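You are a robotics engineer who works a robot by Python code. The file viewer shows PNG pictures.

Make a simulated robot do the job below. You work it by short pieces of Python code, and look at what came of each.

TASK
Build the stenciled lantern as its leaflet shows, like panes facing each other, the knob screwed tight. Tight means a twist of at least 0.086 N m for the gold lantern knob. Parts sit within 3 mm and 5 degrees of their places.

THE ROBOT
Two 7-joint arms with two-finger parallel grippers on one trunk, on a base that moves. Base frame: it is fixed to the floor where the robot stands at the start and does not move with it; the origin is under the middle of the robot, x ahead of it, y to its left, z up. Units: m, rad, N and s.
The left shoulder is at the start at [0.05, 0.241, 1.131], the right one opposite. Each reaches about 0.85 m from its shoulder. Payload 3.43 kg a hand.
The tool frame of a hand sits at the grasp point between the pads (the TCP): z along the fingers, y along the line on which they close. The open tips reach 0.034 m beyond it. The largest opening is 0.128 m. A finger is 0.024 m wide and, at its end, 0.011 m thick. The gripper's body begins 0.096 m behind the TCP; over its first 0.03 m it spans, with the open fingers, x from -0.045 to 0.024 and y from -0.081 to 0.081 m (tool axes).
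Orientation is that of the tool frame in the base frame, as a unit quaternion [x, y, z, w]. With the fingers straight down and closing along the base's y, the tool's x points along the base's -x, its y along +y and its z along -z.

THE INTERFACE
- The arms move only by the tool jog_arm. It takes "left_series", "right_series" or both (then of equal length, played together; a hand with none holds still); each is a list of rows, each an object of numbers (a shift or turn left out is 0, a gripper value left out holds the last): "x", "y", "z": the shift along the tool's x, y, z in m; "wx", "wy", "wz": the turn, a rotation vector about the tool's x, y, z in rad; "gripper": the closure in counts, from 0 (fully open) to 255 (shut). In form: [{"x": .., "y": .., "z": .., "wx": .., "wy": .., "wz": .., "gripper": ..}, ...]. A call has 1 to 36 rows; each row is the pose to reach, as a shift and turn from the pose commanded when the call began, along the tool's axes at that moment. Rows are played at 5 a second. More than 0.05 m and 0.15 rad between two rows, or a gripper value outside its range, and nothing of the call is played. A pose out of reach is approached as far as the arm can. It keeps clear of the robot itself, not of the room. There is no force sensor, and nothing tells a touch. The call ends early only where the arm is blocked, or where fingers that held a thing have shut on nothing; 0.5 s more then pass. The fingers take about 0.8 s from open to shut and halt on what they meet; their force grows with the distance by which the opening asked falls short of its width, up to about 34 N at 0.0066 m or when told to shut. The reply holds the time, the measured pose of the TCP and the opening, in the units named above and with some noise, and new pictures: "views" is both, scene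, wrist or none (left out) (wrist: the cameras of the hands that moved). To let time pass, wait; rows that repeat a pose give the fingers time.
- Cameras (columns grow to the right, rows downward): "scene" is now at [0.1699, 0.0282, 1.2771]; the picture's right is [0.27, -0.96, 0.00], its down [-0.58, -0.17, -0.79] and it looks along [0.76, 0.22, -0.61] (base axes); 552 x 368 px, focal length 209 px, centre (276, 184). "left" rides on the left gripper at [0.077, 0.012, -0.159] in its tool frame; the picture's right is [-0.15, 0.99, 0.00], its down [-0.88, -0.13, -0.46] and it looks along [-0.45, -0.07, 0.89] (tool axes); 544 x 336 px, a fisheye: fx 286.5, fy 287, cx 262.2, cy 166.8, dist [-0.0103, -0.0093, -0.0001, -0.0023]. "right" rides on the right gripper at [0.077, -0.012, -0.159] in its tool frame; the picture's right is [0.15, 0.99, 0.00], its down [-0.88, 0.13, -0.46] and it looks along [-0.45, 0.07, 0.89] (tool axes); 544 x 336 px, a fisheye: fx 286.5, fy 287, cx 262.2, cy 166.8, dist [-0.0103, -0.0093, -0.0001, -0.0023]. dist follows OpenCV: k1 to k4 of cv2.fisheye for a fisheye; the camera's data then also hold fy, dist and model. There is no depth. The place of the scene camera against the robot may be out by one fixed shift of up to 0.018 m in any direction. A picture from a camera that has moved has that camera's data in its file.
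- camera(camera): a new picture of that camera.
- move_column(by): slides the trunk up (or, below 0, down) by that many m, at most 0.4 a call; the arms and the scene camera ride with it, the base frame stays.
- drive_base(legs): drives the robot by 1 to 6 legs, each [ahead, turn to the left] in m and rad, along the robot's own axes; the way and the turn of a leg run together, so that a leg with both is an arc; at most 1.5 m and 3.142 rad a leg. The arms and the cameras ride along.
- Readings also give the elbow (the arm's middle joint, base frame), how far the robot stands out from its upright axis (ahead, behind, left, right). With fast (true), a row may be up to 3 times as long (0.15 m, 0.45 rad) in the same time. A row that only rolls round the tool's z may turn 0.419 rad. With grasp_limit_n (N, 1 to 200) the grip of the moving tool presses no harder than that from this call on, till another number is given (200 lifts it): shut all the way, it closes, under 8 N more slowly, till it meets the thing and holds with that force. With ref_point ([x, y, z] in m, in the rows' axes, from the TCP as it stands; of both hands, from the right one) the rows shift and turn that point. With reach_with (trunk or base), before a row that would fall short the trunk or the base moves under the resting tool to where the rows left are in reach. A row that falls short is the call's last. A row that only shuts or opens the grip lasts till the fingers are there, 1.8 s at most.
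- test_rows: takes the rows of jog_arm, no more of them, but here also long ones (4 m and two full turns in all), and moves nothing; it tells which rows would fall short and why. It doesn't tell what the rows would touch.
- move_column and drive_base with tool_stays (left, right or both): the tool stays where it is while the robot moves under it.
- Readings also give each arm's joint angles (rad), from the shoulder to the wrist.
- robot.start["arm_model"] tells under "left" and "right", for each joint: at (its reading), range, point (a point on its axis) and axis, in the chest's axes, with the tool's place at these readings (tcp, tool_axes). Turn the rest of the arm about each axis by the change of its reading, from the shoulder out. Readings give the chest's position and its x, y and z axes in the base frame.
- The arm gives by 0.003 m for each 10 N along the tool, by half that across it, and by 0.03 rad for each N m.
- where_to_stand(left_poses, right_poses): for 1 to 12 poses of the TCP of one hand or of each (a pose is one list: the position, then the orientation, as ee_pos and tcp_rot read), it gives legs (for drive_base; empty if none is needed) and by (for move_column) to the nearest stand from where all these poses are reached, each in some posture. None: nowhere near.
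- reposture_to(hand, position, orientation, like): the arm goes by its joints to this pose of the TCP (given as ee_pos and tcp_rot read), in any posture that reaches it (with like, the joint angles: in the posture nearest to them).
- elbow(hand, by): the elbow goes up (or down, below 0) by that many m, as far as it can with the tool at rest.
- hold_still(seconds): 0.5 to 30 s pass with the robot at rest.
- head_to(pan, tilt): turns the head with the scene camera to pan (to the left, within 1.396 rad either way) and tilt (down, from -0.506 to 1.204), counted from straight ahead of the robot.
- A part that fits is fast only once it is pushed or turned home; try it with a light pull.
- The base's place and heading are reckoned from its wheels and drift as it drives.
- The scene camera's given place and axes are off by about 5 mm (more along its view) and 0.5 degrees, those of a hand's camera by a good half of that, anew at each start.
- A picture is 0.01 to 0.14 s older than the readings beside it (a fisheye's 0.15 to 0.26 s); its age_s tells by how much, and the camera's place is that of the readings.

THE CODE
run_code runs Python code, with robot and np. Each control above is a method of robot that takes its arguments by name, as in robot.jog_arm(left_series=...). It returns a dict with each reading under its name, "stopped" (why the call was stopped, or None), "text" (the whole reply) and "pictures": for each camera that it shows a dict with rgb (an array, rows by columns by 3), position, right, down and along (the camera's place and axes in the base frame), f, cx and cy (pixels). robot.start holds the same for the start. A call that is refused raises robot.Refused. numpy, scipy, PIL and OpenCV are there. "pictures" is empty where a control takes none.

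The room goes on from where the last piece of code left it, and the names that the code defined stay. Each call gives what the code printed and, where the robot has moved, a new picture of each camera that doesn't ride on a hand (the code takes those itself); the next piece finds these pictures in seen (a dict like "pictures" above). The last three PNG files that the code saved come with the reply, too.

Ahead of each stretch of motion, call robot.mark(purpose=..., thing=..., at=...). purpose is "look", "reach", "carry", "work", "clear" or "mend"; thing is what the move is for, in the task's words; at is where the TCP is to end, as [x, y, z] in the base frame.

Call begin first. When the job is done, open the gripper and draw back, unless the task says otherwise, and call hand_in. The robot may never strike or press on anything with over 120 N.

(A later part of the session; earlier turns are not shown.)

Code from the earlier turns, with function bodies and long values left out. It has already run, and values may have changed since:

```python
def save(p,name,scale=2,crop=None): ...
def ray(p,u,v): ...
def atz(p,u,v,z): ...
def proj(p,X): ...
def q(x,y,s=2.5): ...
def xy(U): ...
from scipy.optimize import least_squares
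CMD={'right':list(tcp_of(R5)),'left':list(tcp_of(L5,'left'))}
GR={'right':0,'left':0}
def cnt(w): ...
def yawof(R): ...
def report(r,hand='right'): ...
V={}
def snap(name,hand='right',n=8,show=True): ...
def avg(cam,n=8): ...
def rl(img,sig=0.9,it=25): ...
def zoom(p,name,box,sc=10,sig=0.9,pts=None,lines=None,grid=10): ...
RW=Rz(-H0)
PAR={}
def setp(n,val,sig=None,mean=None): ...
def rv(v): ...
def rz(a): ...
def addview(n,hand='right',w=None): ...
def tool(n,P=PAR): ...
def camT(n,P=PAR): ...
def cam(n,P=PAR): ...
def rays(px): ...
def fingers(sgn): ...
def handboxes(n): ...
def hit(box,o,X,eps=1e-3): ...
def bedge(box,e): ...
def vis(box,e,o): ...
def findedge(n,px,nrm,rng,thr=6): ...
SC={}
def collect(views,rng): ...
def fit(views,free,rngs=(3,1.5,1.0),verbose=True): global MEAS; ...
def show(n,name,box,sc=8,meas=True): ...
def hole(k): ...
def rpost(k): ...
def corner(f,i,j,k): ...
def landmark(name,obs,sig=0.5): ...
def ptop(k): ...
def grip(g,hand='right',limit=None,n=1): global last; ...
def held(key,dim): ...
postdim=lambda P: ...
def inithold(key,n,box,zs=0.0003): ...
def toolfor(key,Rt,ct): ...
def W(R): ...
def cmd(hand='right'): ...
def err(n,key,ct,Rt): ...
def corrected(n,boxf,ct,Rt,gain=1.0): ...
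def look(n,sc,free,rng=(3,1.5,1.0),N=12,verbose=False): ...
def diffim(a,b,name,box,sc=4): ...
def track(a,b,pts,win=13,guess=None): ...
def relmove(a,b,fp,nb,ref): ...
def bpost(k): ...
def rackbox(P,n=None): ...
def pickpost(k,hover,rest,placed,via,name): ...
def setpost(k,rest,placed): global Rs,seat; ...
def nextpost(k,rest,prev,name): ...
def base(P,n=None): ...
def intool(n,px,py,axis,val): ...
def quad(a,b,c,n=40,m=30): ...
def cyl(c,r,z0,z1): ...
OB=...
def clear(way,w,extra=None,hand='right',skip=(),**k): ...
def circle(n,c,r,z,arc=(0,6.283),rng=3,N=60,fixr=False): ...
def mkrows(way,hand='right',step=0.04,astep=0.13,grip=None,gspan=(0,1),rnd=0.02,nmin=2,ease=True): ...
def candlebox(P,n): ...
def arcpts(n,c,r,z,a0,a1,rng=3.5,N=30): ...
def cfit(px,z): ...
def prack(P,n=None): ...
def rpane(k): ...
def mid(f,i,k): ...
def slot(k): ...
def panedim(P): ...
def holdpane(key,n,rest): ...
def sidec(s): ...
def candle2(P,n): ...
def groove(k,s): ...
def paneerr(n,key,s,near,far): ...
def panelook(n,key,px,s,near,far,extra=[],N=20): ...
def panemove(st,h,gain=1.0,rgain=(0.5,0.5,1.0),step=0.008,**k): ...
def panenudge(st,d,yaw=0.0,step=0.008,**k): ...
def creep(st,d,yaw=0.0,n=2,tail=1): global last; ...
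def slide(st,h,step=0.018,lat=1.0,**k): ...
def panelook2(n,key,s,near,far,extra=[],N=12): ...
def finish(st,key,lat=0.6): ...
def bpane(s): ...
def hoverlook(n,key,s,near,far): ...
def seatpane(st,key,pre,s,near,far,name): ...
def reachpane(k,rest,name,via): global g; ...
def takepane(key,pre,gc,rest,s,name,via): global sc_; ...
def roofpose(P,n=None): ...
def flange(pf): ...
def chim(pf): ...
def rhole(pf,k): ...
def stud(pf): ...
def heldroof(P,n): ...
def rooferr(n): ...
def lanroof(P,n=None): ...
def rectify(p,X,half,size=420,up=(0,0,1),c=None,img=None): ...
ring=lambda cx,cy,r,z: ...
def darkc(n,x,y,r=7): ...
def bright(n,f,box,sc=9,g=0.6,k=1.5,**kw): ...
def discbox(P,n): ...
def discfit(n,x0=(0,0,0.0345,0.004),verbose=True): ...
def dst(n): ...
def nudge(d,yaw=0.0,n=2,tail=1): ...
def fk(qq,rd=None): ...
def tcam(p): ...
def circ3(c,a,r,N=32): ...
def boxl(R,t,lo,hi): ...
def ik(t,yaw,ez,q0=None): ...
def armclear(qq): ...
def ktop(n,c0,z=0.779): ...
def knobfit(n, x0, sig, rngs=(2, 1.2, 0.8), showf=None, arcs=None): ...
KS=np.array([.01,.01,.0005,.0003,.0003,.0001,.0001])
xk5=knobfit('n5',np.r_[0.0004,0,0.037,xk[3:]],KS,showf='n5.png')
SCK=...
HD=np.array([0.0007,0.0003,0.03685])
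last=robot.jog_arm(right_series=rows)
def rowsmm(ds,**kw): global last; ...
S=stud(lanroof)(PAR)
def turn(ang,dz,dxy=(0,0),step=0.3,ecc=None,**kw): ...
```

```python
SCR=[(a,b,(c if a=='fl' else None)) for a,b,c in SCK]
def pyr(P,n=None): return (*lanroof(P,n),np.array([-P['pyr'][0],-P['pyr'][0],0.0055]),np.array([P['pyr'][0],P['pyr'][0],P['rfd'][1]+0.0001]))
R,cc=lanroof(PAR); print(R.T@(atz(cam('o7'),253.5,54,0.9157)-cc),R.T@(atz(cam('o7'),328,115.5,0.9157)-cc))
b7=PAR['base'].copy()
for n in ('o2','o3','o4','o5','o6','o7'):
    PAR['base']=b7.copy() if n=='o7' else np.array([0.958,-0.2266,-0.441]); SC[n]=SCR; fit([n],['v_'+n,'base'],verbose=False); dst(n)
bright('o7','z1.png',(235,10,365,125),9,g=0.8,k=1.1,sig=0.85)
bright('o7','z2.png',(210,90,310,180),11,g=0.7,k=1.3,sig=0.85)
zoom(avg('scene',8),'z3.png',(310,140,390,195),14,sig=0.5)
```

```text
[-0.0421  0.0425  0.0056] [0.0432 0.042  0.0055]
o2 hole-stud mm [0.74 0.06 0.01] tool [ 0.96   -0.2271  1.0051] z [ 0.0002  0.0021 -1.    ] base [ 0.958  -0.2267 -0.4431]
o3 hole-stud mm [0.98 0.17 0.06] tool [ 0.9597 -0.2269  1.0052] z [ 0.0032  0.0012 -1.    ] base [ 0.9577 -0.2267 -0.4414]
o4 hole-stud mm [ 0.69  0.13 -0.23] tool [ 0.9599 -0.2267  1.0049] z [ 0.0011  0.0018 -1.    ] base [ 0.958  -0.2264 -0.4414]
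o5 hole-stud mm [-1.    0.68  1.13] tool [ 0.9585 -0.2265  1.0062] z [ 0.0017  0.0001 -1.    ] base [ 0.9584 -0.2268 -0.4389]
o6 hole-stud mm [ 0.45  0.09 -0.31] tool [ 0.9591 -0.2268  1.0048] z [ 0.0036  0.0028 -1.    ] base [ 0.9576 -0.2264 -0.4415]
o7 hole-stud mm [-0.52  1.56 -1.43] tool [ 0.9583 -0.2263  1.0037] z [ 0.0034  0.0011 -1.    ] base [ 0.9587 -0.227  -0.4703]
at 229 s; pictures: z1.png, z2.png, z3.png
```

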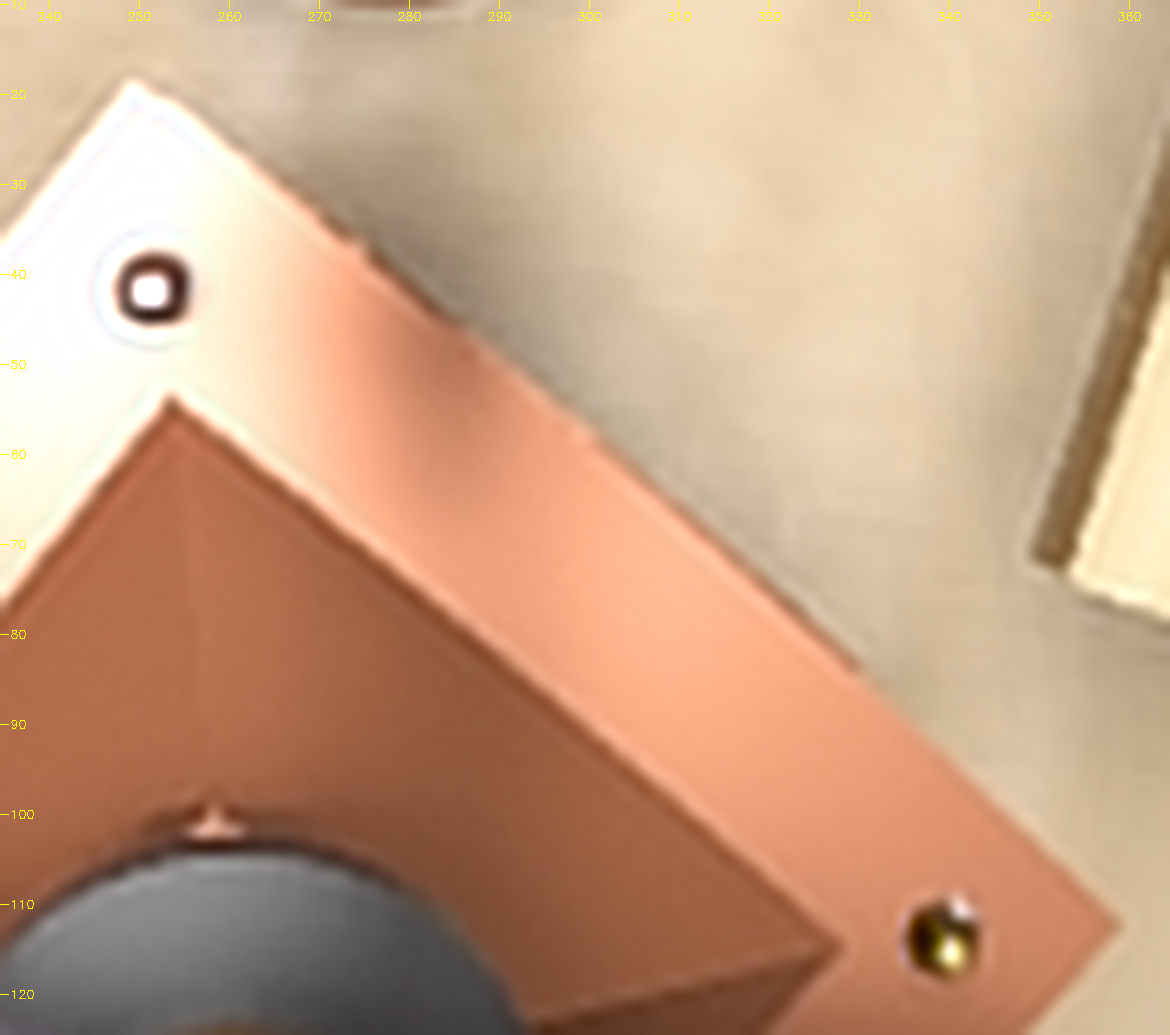

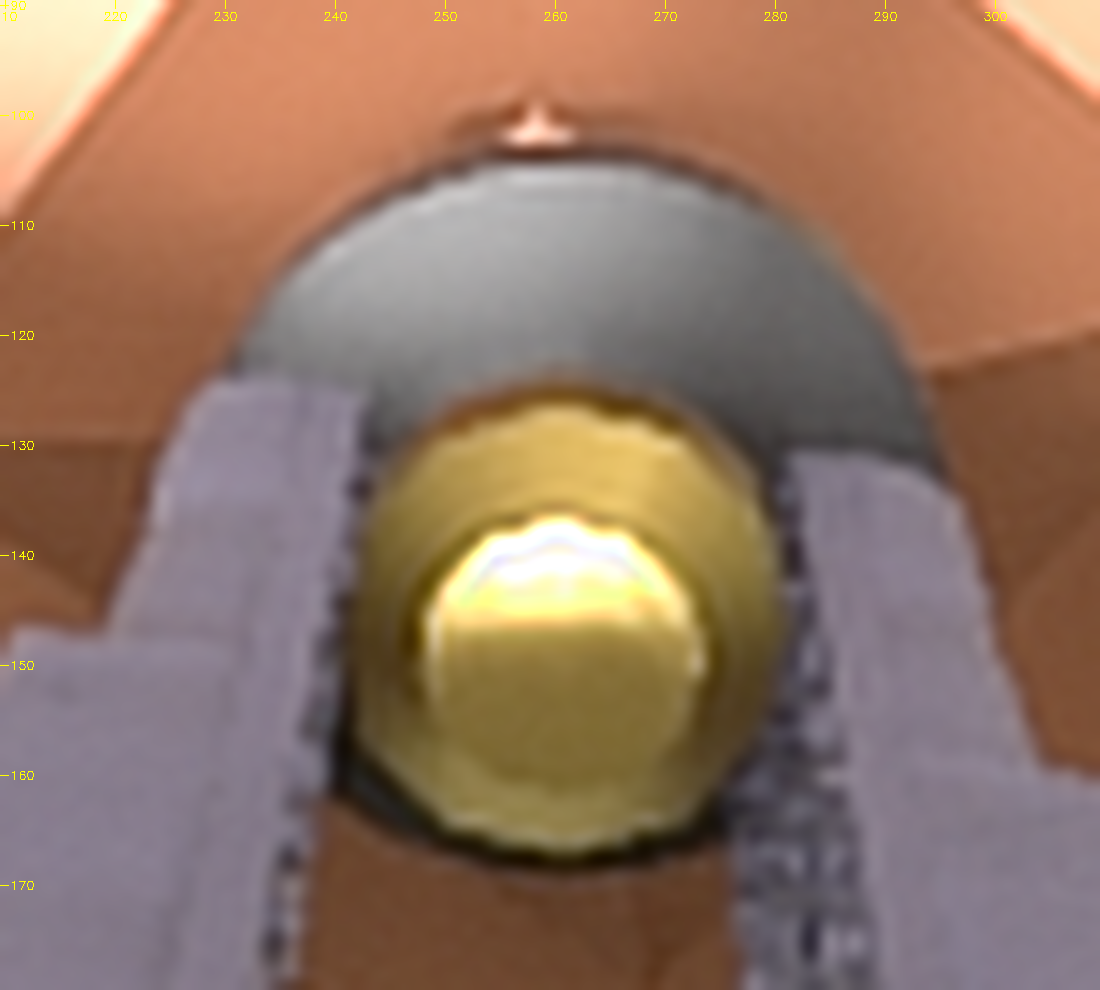

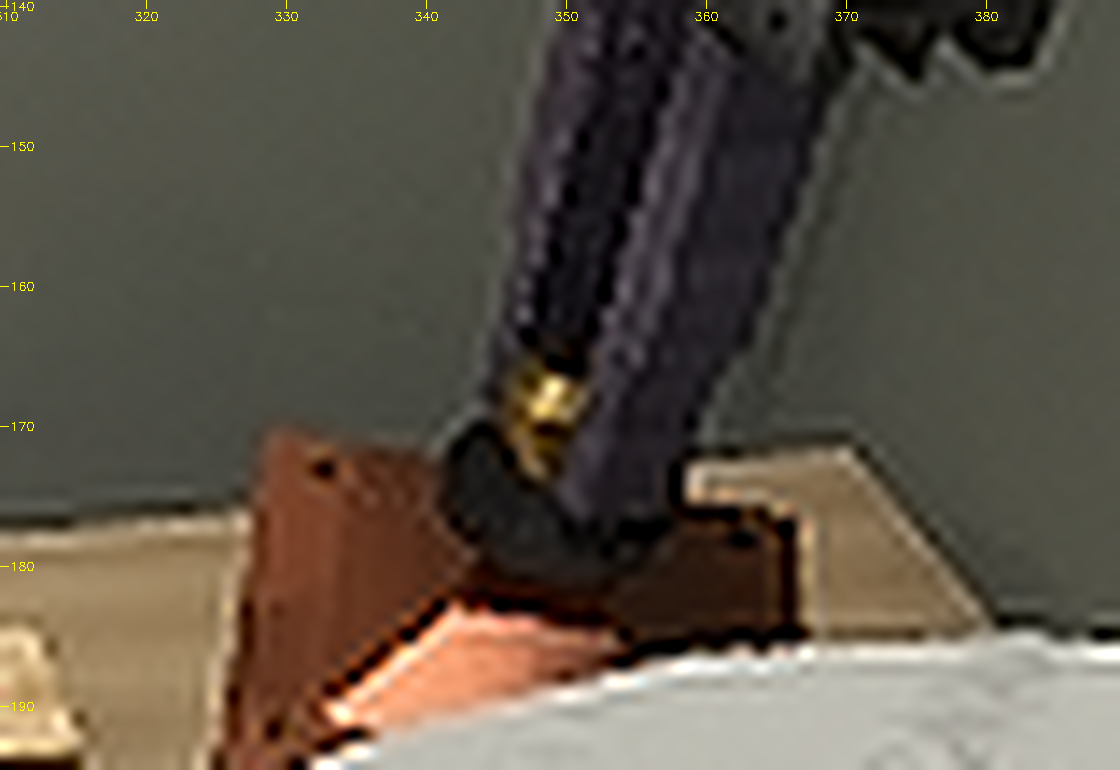

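```python
last=robot.hold_still(seconds=0.5); report(last)
PAR['base']=np.array([0.958,-0.2266,-0.45])
look('o8',SCR,['base']); dst('o8')
KD=np.array([0.01287,0.0187,0.01377,0.00826])
def knobfit2(n,x0,sig=np.array([.01,.01,.0007,.3,.05]),rngs=(2.5,1.5,1.0,0.8),showf=None,arcs=None):
    # x: centre of the gripped band (8 mm above the bottom) in the tool frame, tilt about y, tilt about x
    x=np.array(x0,float); mu=np.array([0,0,0.0288,0,0]) if 'KZ' not in globals() else np.array([0,0,KZ,0,0]); c=cam(n); R,t=tool(n)
    arcs=arcs or [((-0.8,0.8),0),((-1.2,1.2),1),((1.7,4.6),1),((0,6.2),2)]
    ZR=[(0.008,KD[2]),(0.008-KD[0],KD[2]),(0.008-KD[1],KD[3])]
    o=R.T@(c['position']-t)
    def wpts(x,w,a): z,r=ZR[w]; return t+(x[:3]+np.c_[r*np.cos(a),r*np.sin(a),z+0*a]@rv([x[4],x[3],0]).T)@R.T
    for rng in rngs:
        obs=[]
        for arc,w in arcs:
            a=np.linspace(*arc,24); px=proj(c,wpts(x,w,a)); tg=proj(c,wpts(x,w,a+.01))-px; tg/=np.linalg.norm(tg,axis=1)[:,None]; nr=np.c_[-tg[:,1],tg[:,0]]
            m,k=findedge(n,px,nr,rng,thr=4); obs.append((w,m[k]))
        dd=[(w,np.array([R.T@ray(c,*p_)[1] for p_ in m])) for w,m in obs if len(m)]
        def f(x):
            out=[]; Q=rv([x[4],x[3],0]); oo=Q.T@(o-x[:3])
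            for w,d in dd:
                z,r=ZR[w]; d=d@Q; Y=oo+d*((z-oo[2])/d[:,2])[:,None]; e=(np.linalg.norm(Y[:,:2],axis=1)-r)/0.0002; out.append(np.sign(e)*np.sqrt(np.log1p(e*e))*0.5)
            return np.r_[np.concatenate(out),(x-mu)/sig]
        s=least_squares(f,x,x_scale=[.001]*3+[.05]*2); x=s.x
    Q=rv([x[4],x[3],0]); bot=x[:3]+Q@[0,0,0.008]; S=R.T@(stud(lanroof)(PAR)-t)
    print(n,'band centre mm',(x[:3]*1000).round(2),'tilt deg',np.degrees(x[3:]).round(1),'bottom',(bot*1000).round(2),'stud tip in tool',(S*1000).round(2))
    if showf:
        a=np.linspace(0,6.283,40)
        Ls=[proj(c,wpts(x,w,a)) for w in range(3)]+[(np.array([p_-[.12,0],p_+[.12,0]]),(255,0,0)) for w,m in obs for p_ in m]
        bright(n,showf,(228,115,292,178),16,g=0.7,k=1.3,sig=0.85,lines=Ls)
    return x
for n in ('n5','o1','o2','o3','o4','o5','o6'): knobfit2(n,[0.0007,0.0003,0.0288,0,0])
x8=knobfit2('o8',[0.0007,0.0003,0.0288,-0.18,0],showf='z1.png')
show('o8','z2.png',(160,10,400,220),5)
```

```text
t 229.5 stop None tcp [ 0.959  -0.2271  1.0041] ypr [-1.5192 -0.0032  0.0024] w 0.0261 
   elbow [ 0.6876 -0.3458  1.2922] q [1.115, 2.072, -1.326, 1.714, -1.381, 1.381, -1.133] chest [0.3428 0.0521 1.2303]
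o8 cam-tcp [ 0.9573 -0.226   1.0046] [-1.5202 -0.0039  0.001 ] cmd [ 0.9581 -0.2268  1.0032] [-1.52  0.   -0.  ]
o8 hole-stud mm [-0.51  1.47 -1.39] tool [ 0.9582 -0.2263  1.0037] z [ 0.0039  0.001  -1.    ] base [ 0.9587 -0.2269 -0.4406]
n5 band centre mm [ 0.78  0.26 28.6 ] tilt deg [-0.1  0.3] bottom [ 0.77  0.23 36.6 ] stud tip in tool [ 219.62   76.23 -172.23]
o1 band centre mm [ 0.9   0.3  28.63] tilt deg [0.1 0.2] bottom [ 0.92  0.27 36.63] stud tip in tool [-1.77  1.32 42.53]
o2 band centre mm [ 0.76  0.37 28.76] tilt deg [-0.6 -0.2] bottom [ 0.68  0.4  36.76] stud tip in tool [ 0.82  0.04 36.86]
o3 band centre mm [ 0.8   0.39 28.68] tilt deg [-0.5 -0.3] bottom [ 0.73  0.42 36.68] stud tip in tool [ 0.7  -0.09 36.9 ]
o4 band centre mm [ 0.69  0.41 28.8 ] tilt deg [-1.4 -0.5] bottom [ 0.49  0.49 36.8 ] stud tip in tool [ 0.8  -0.36 36.62]
o5 band centre mm [ 0.71  0.38 28.73] tilt deg [-1.2 -0. ] bottom [ 0.54  0.38 36.73] stud tip in tool [-0.52 -0.58 37.98]
o6 band centre mm [ 0.7   0.44 28.72] tilt deg [-1.2 -0.3] bottom [ 0.54  0.48 36.72] stud tip in tool [ 0.16 -0.3  36.54]
o8 band centre mm [ 0.34  0.21 28.55] tilt deg [-8.9 -0.2] bottom [-0.9   0.23 36.45] stud tip in tool [-0.79  0.74 35.46]
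at 230 s; pictures: scene, z1.png, z2.png
```

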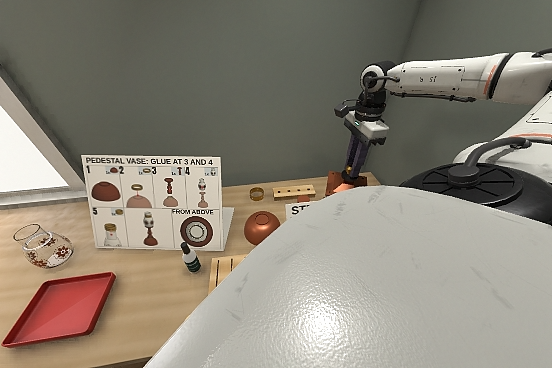

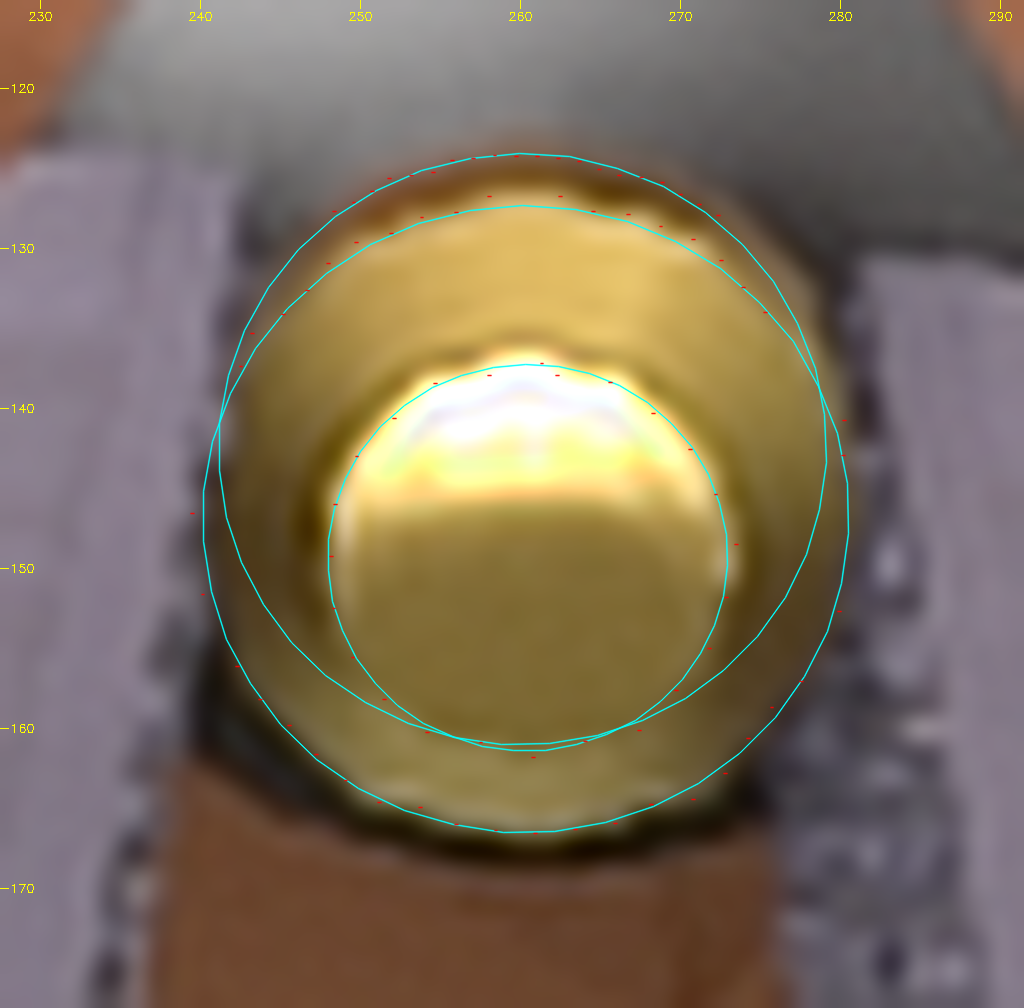

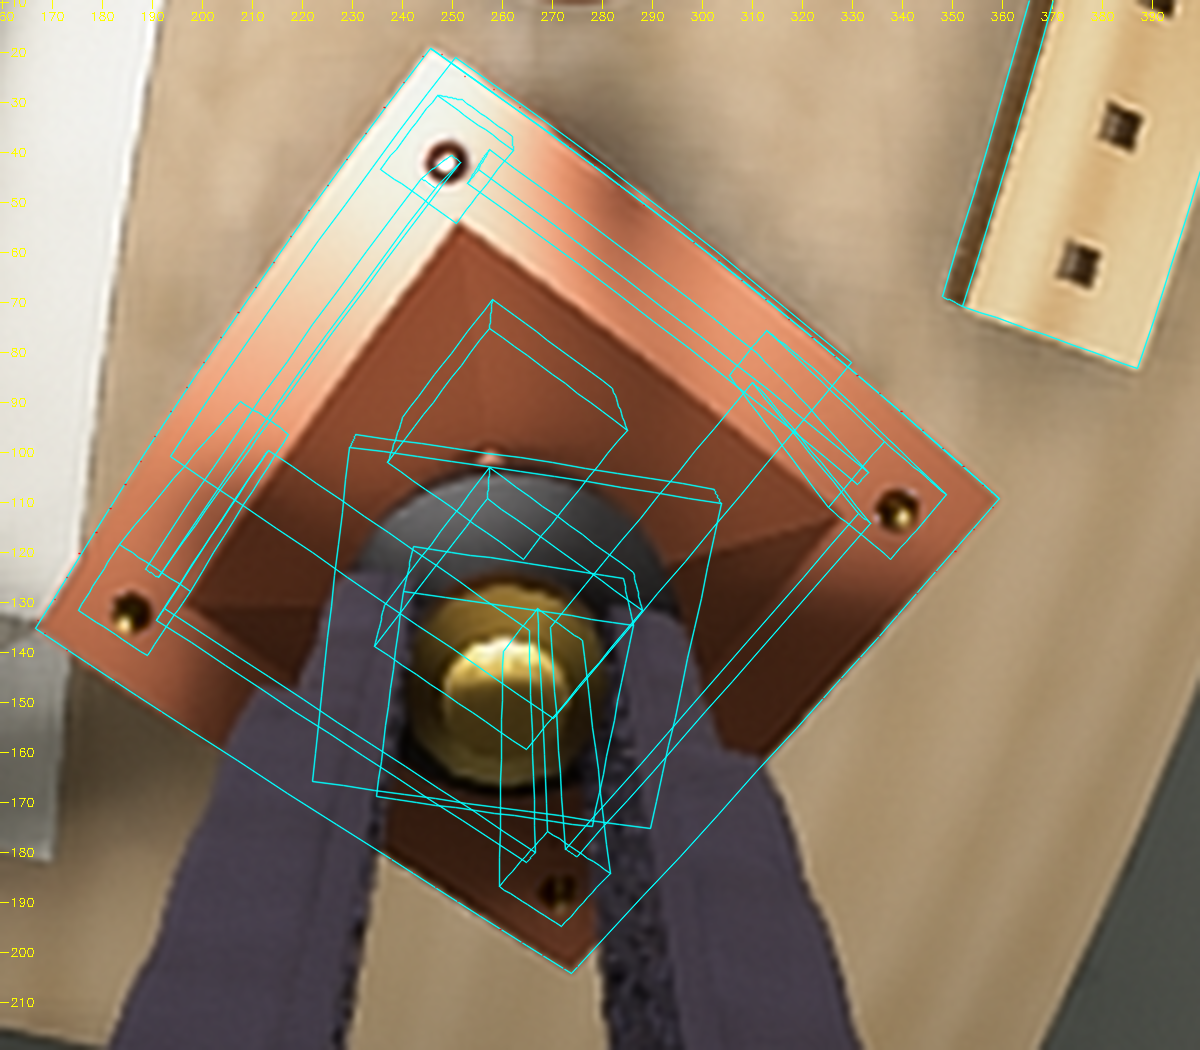

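```python
robot.mark(purpose='mend',thing='gold lantern knob',at=list(map(float,xy(cmd()[0]+[0.0003,-0.0012,0]))))
nudge((0.3,-1.2,0),n=3,tail=2)
look('o9',SCR,['base']); dst('o9')
x9=knobfit2('o9',[0.0004,0.0003,0.0286,-0.08,0],showf='z1.png')
```

```text
t 230.6 stop None tcp [ 0.9585 -0.2282  1.0054] ypr [-1.5192 -0.0032  0.0024] w 0.0261 
   elbow [ 0.6885 -0.3465  1.2938] q [1.114, 2.07, -1.326, 1.705, -1.381, 1.381, -1.14] chest [0.3428 0.0521 1.2303]
o9 cam-tcp [ 0.9575 -0.2274  1.0056] [-1.5198 -0.0036 -0.0002] cmd [ 0.9584 -0.228   1.0032] [-1.52  0.   -0.  ]
o9 hole-stud mm [-0.46  1.42 -1.14] tool [ 0.9581 -0.2272  1.004 ] z [ 0.0035  0.0004 -1.    ] base [ 0.9585 -0.2278 -0.4404]
o9 band centre mm [ 0.36  0.26 28.52] tilt deg [-8.8 -0.3] bottom [-0.87  0.3  36.42] stud tip in tool [-0.74  0.69 35.71]
at 231 s; pictures: scene, z1.png
```

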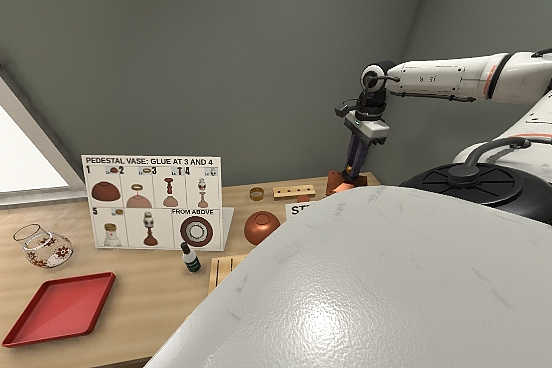

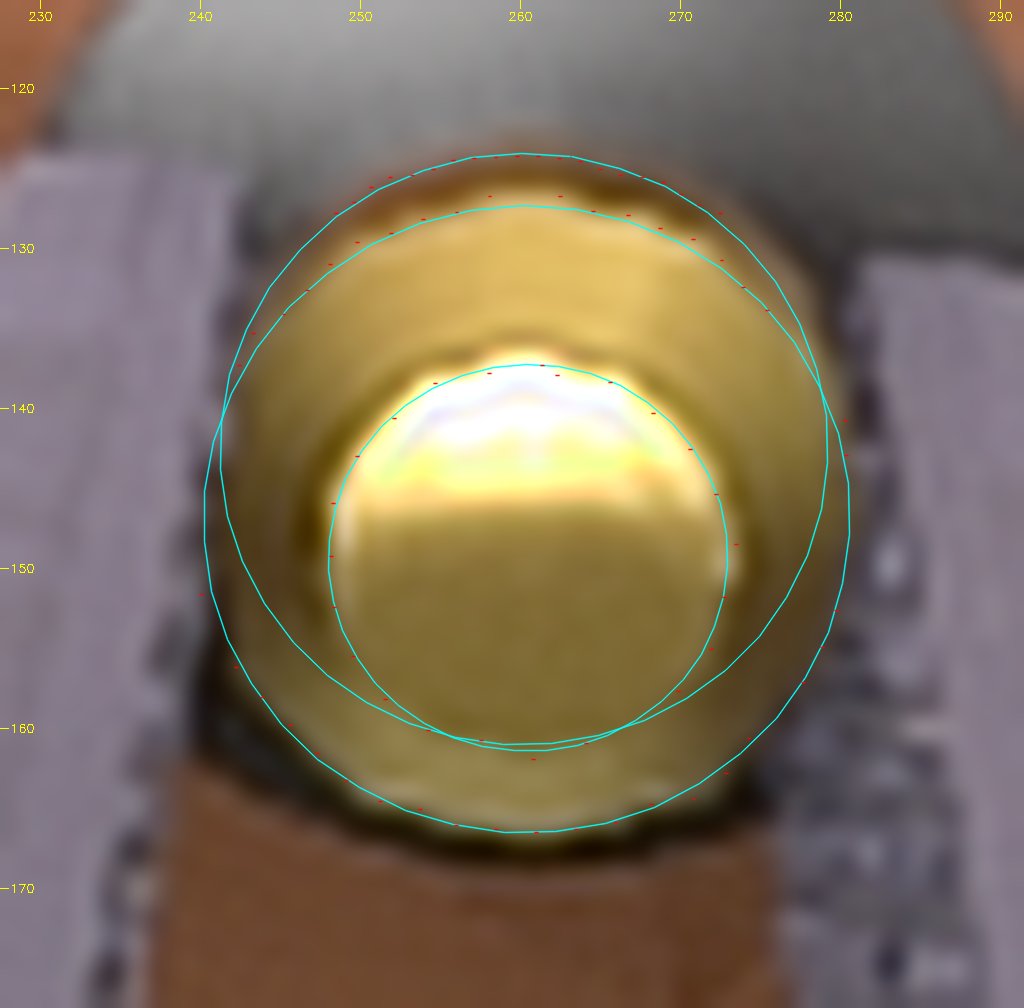

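```python
grip(cnt(0.031),n=2)
look('oa',SCR,['base']); dst('oa')
xa=knobfit2('oa',[0.0,0.0003,0.0286,-0.06,0],sig=np.array([.01,.01,.002,.3,.3]),rngs=(3,2.5,1.5,1,0.8),showf='z1.png')
bright('oa','z2.png',(210,90,310,180),11,g=0.7,k=1.3,sig=0.85)
```

```text
t 231.4 stop None tcp [ 0.9592 -0.2279  1.003 ] ypr [-1.5192 -0.0032  0.0024] w 0.0308 
   elbow [ 0.6885 -0.3465  1.2938] q [1.115, 2.07, -1.332, 1.707, -1.382, 1.375, -1.14] chest [0.3431 0.0519 1.2302]
oa cam-tcp [ 0.9586 -0.2279  1.0023] [-1.5203 -0.0026  0.0016] cmd [ 0.9584 -0.228   1.0032] [-1.52  0.   -0.  ]
oa hole-stud mm [ 0.89 -0.31 -3.34] tool [ 0.9592 -0.2278  1.0018] z [ 0.0028  0.0017 -1.    ] base [ 0.9582 -0.2266 -0.4402]
oa band centre mm [ 0.07  0.09 27.58] tilt deg [-5.8  5.9] bottom [-0.74 -0.74 35.5 ] stud tip in tool [ 1.06 -0.56 33.5 ]
at 232 s; pictures: scene, z1.png, z2.png
```

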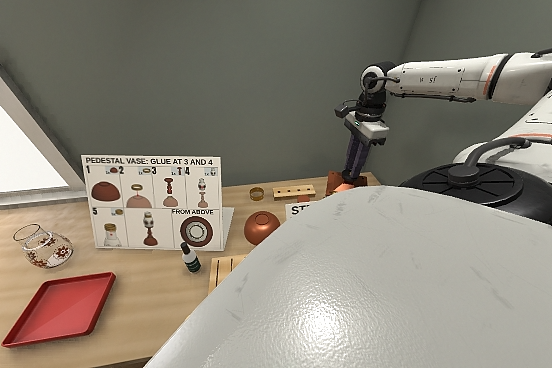

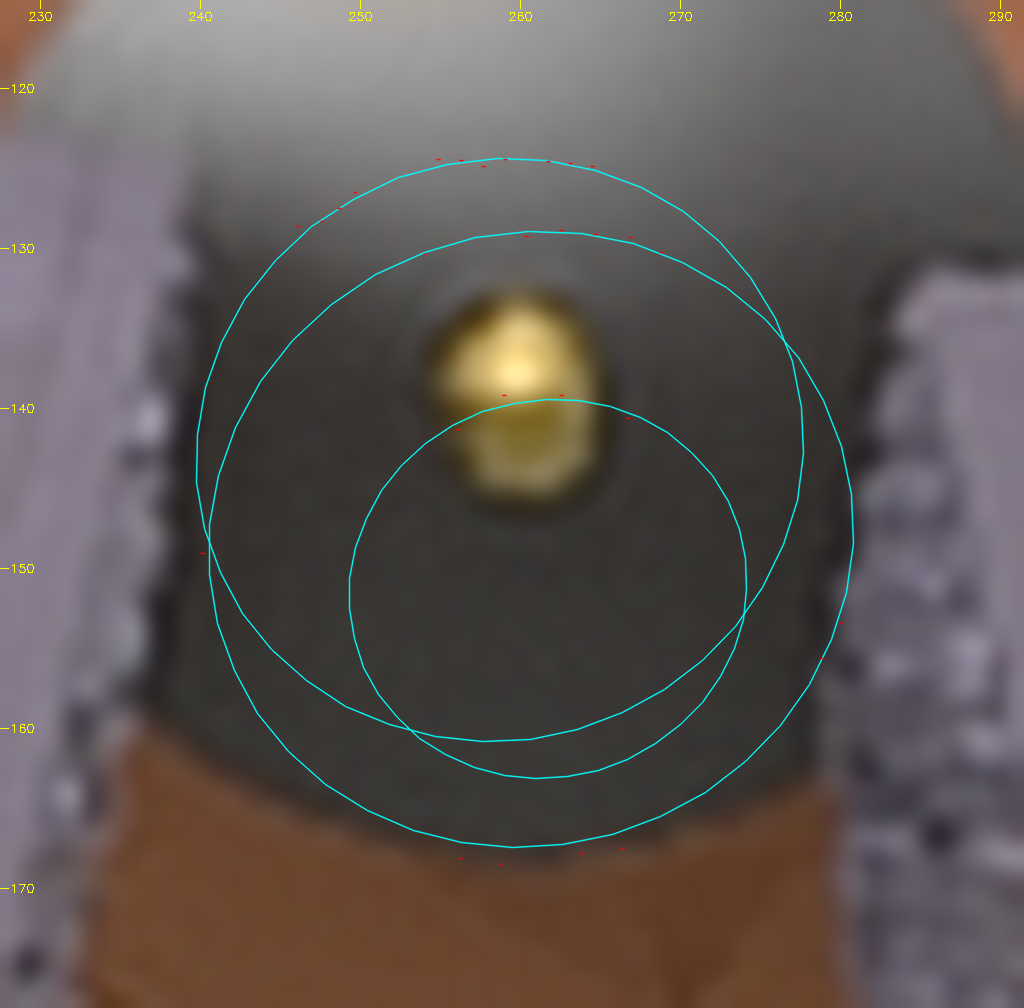

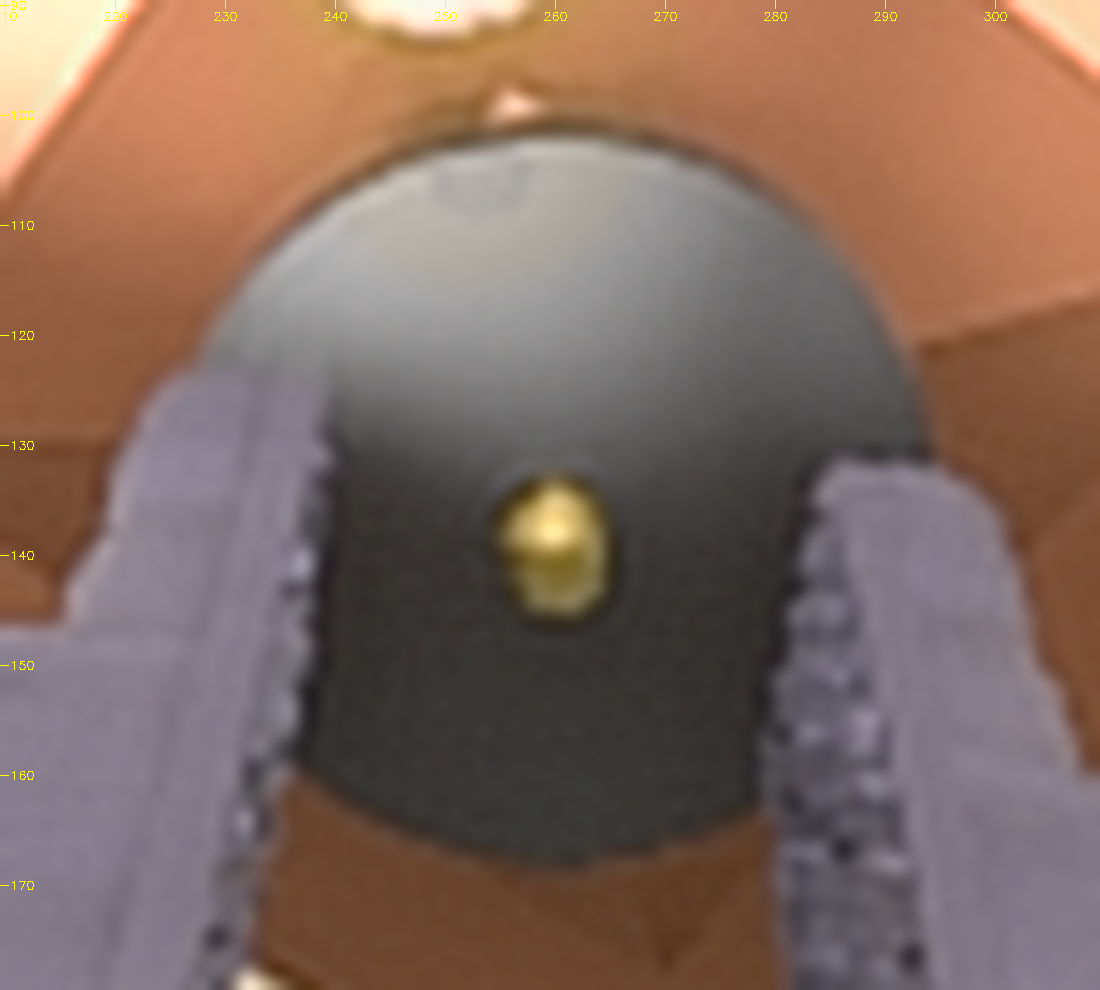

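```python
last=robot.hold_still(seconds=1.5); report(last)
snap('ob',n=10); addview('ob')
p=avg('scene',8); zoom(p,'z3.png',(200,140,400,300),6,sig=0.5)
```

```text
t 233.7 stop None tcp [ 0.9594 -0.2279  1.0028] ypr [-1.5192 -0.0032  0.0024] w 0.0308 
   elbow [ 0.6885 -0.3465  1.2938] q [1.115, 2.07, -1.333, 1.707, -1.382, 1.375, -1.14] chest [0.3432 0.0519 1.2303]
ob cam-tcp [ 0.9587 -0.2278  1.0024] [-1.5203 -0.0026  0.0018] cmd [ 0.9584 -0.228   1.0032] [-1.52  0.   -0.  ]
at 234 s; pictures: scene, ob.png, z3.png
```

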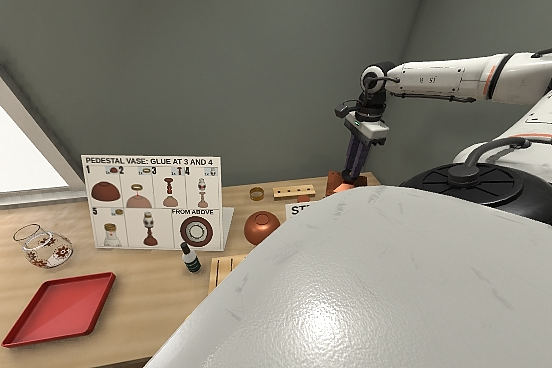

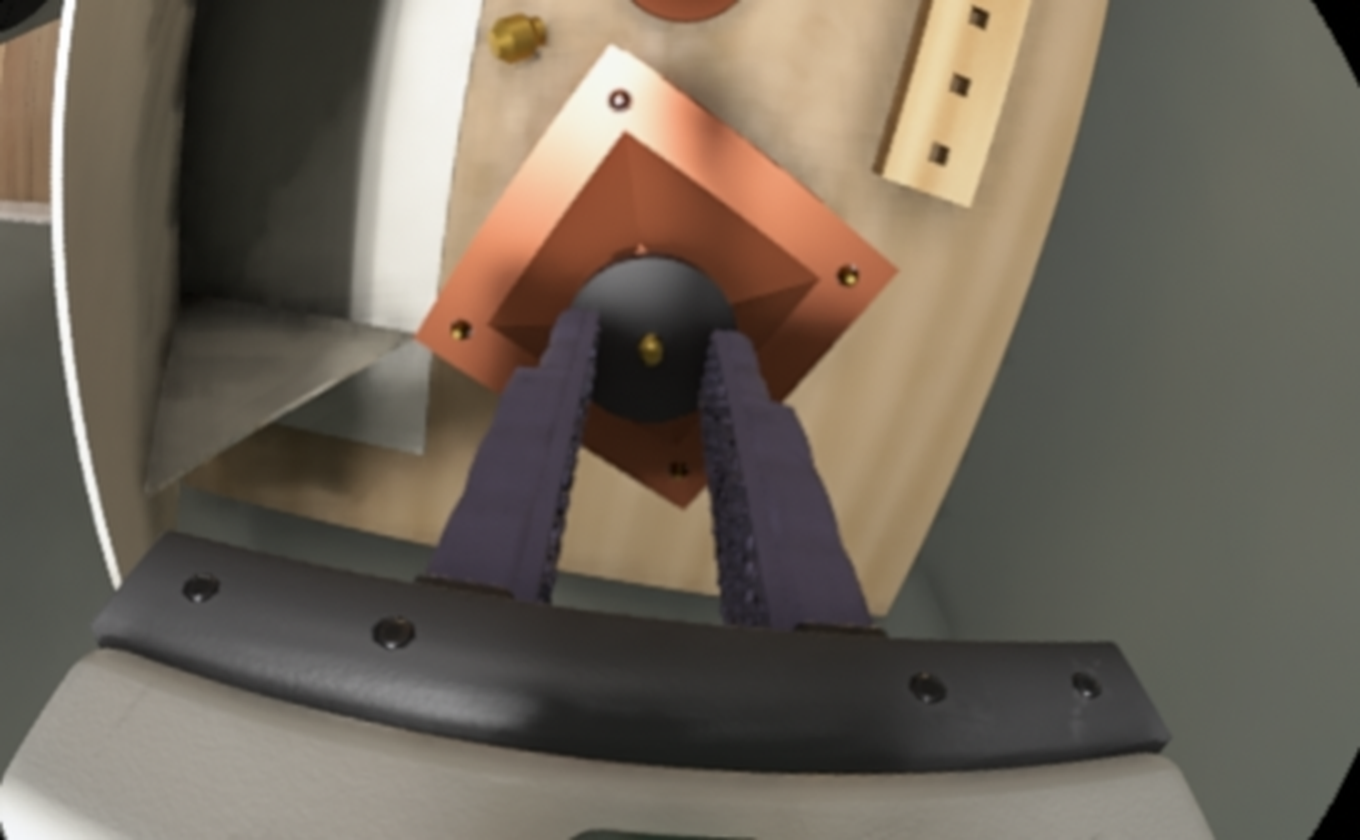

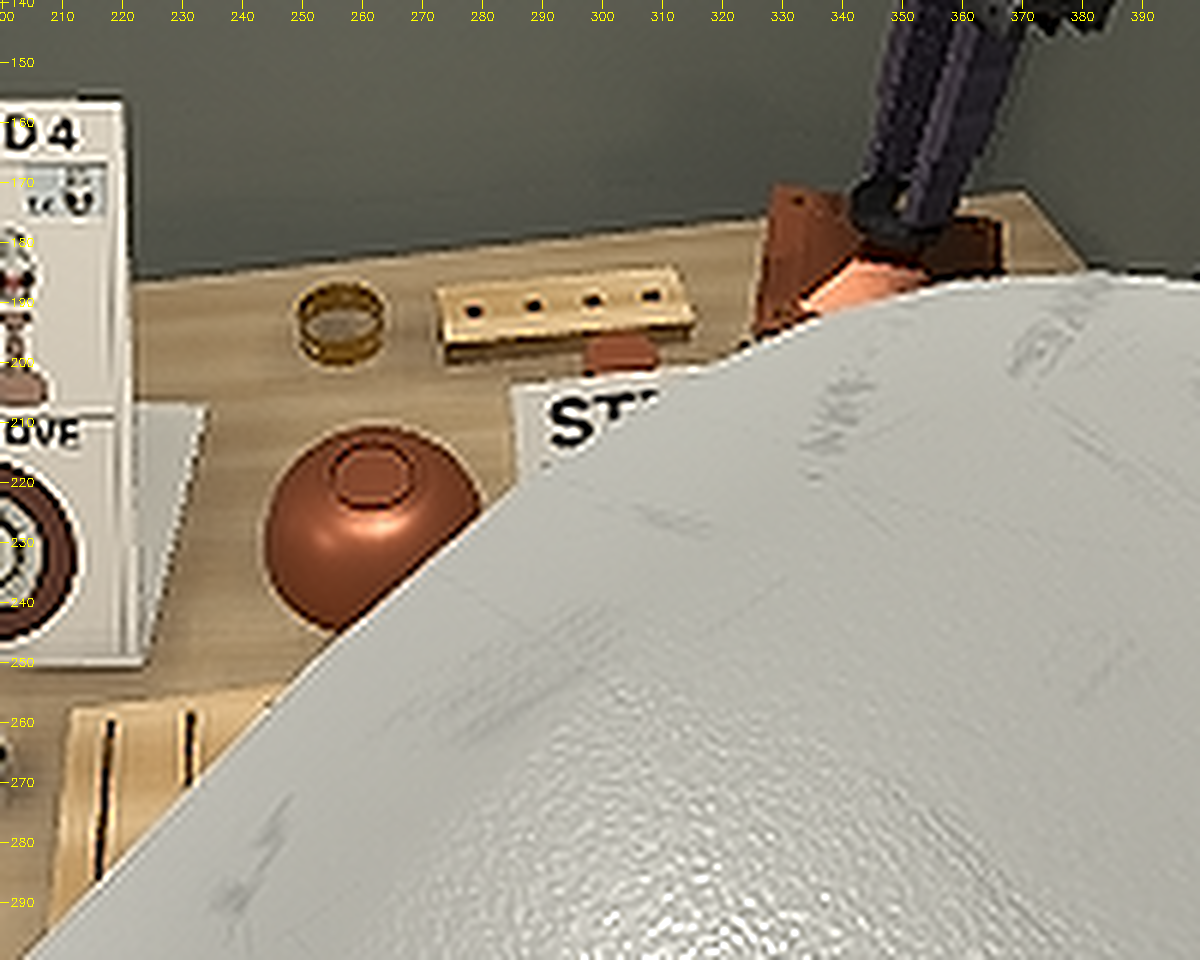

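```python
snap('oc',n=16,show=False); addview('oc')
zoom(V['oc'],'z1.png',(185,0,230,35),26,sig=0.85,grid=5)
print(track('ob','oc',[(207,15)],win=21))
c=cam('oc'); print(atz(c,206,15,0.7725), c['position'])
print({k:(v.min(0),v.max(0)) for k,v in OB.items()})
```

```text
oc cam-tcp [ 0.9587 -0.2278  1.0024] [-1.5203 -0.0026  0.0018] cmd [ 0.9584 -0.228   1.0032] [-1.52  0.   -0.  ]
[[-0.0029 -0.001 ]]
[ 0.8678 -0.1414  0.7725] [ 0.9449 -0.1514  1.1583]
{'leaf': (array([ 0.6404, -0.4095,  0.762 ]), array([0.8104, 0.0157, 1.02  ])), 'vleaf': (array([0.8804, 0.1656, 0.762 ]), array([1.1034, 0.6081, 1.023 ])), 'stick': (array([ 0.908 , -0.1157,  0.76  ]), array([ 0.9834, -0.04  ,  0.886 ])), 'bowl': (array([ 0.8793, -0.0046,  0.76  ]), array([1.0084, 0.1249, 0.82  ])), 'glue': (array([0.8187, 0.2582, 0.76  ]), array([0.8544, 0.2941, 0.89  ])), 'posts': (array([ 0.8812, -0.3039,  0.78  ]), array([ 1.0363, -0.1487,  0.921 ])), 'CB': (array([ 0.9399, -0.1997,  0.7821]), array([ 1.0205, -0.1619,  0.9101])), 'AD': (array([ 0.8973, -0.2901,  0.7821]), array([ 0.9779, -0.2522,  0.9101])), 'DB': (array([ 0.9848, -0.288 ,  0.7821]), array([ 1.0239, -0.2077,  0.9101])), 'AC': (array([ 0.8944, -0.245 ,  0.7821]), array([ 0.9325, -0.1647,  0.9101])), 'roof': (array([ 0.8732, -0.312 ,  0.9156]), array([ 1.0435, -0.1417,  0.968 ])), 'wall': (array([ 0.7  , -0.505,  0.76 ]), array([ 1.05 , -0.505,  1.29 ]))}
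at 234 s; pictures: z1.png
```

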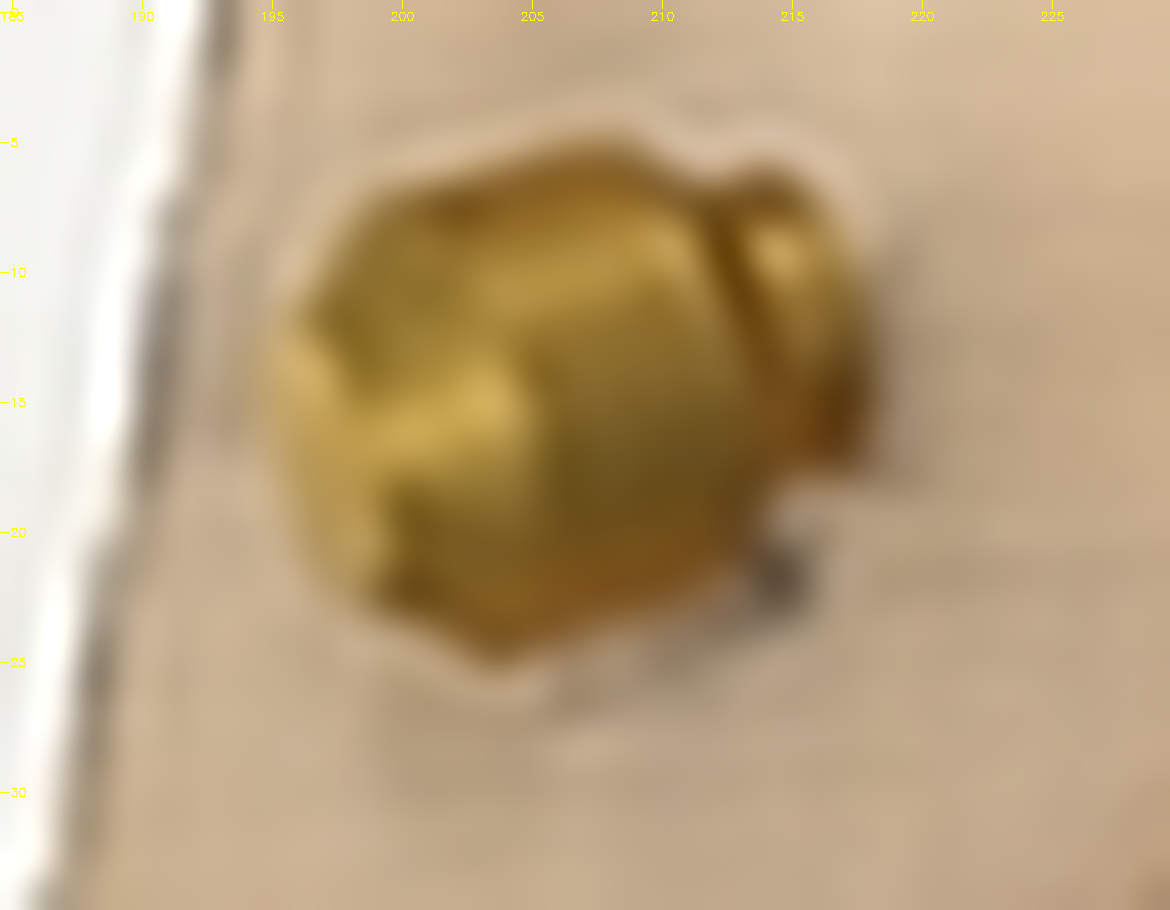

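```python
c=cam('oc'); zc=0.772
pts={'band top A':(199,6.8),'band top B':(203.6,25.3),'band bot A':(208.6,4.8),'band bot B':(212.6,22.0),'foot A':(214.8,5.8),'foot B':(217.8,17.6),'top A':(196,11.7),'top B':(198.3,22.6)}
X={k:atz(c,*v,zc) for k,v in pts.items()}
for k in ('top','band top','band bot','foot'):
    A_,B_=X[k+' A'],X[k+' B']; print(k,(A_+B_)/2,np.linalg.norm(A_-B_),np.degrees(np.arctan2(*(A_-B_)[[1,0]]))-90)
print(intool('oc',*q(168,533),2,-0.096),intool('oc',*q(1115,643),2,-0.096),intool('oc',*q(92,630),0,0.024),intool('oc',*q(1170,735),0,0.024))
print('leaf foot',atz(c,*q(482,5),0.762),atz(c,*q(423,453),0.762))
cf=cam('f1'); print('triangle',atz(cf,*q(553,33),0.762), atz(c,*q(425,333),0.762))
for px in [(68,10),(56,200),(115,570)]: print('leaf top',atz(c,*q(*px),1.02))
for px in [(365,20),(360,250)]: print('leaf top f1',atz(cf,*q(*px),1.02))
o,d=ray(c,*q(148,493)); print('tri top',o+d*(-0.325-o[1])/d[1])
save(V['r4'],'z1.png',2); save(V['e1'],'z2.png',2)
```

```text
top [ 0.8563 -0.1458  0.772 ] 0.015659563980232112 21.920371846913994
band top [ 0.8616 -0.1436  0.772 ] 0.026780207638002883 23.936585307783673
band bot [ 0.8733 -0.1383  0.772 ] 0.02467787861172726 23.24160895109287
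foot [ 0.8804 -0.135   0.772 ] 0.01697838528219515 24.427883251231194
[ 0.0215 -0.064  -0.096 ] [ 0.0219  0.0645 -0.096 ] [ 0.024  -0.0614 -0.1168] [ 0.024   0.0617 -0.1157]
leaf foot [ 0.8431 -0.1243  0.762 ] [ 0.8396 -0.4061  0.762 ]
triangle [ 0.8326 -0.0712  0.762 ] [ 0.8358 -0.3211  0.762 ]
leaf top [ 0.7977 -0.1413  1.02  ]
leaf top [ 0.7973 -0.1907  1.02  ]
leaf top [ 0.7975 -0.3107  1.02  ]
leaf top f1 [ 0.8029 -0.0803  1.02  ]
leaf top f1 [ 0.8023 -0.1662  1.02  ]
tri top [ 0.7699 -0.325   0.9615]
at 234 s; pictures: z1.png, z2.png
```

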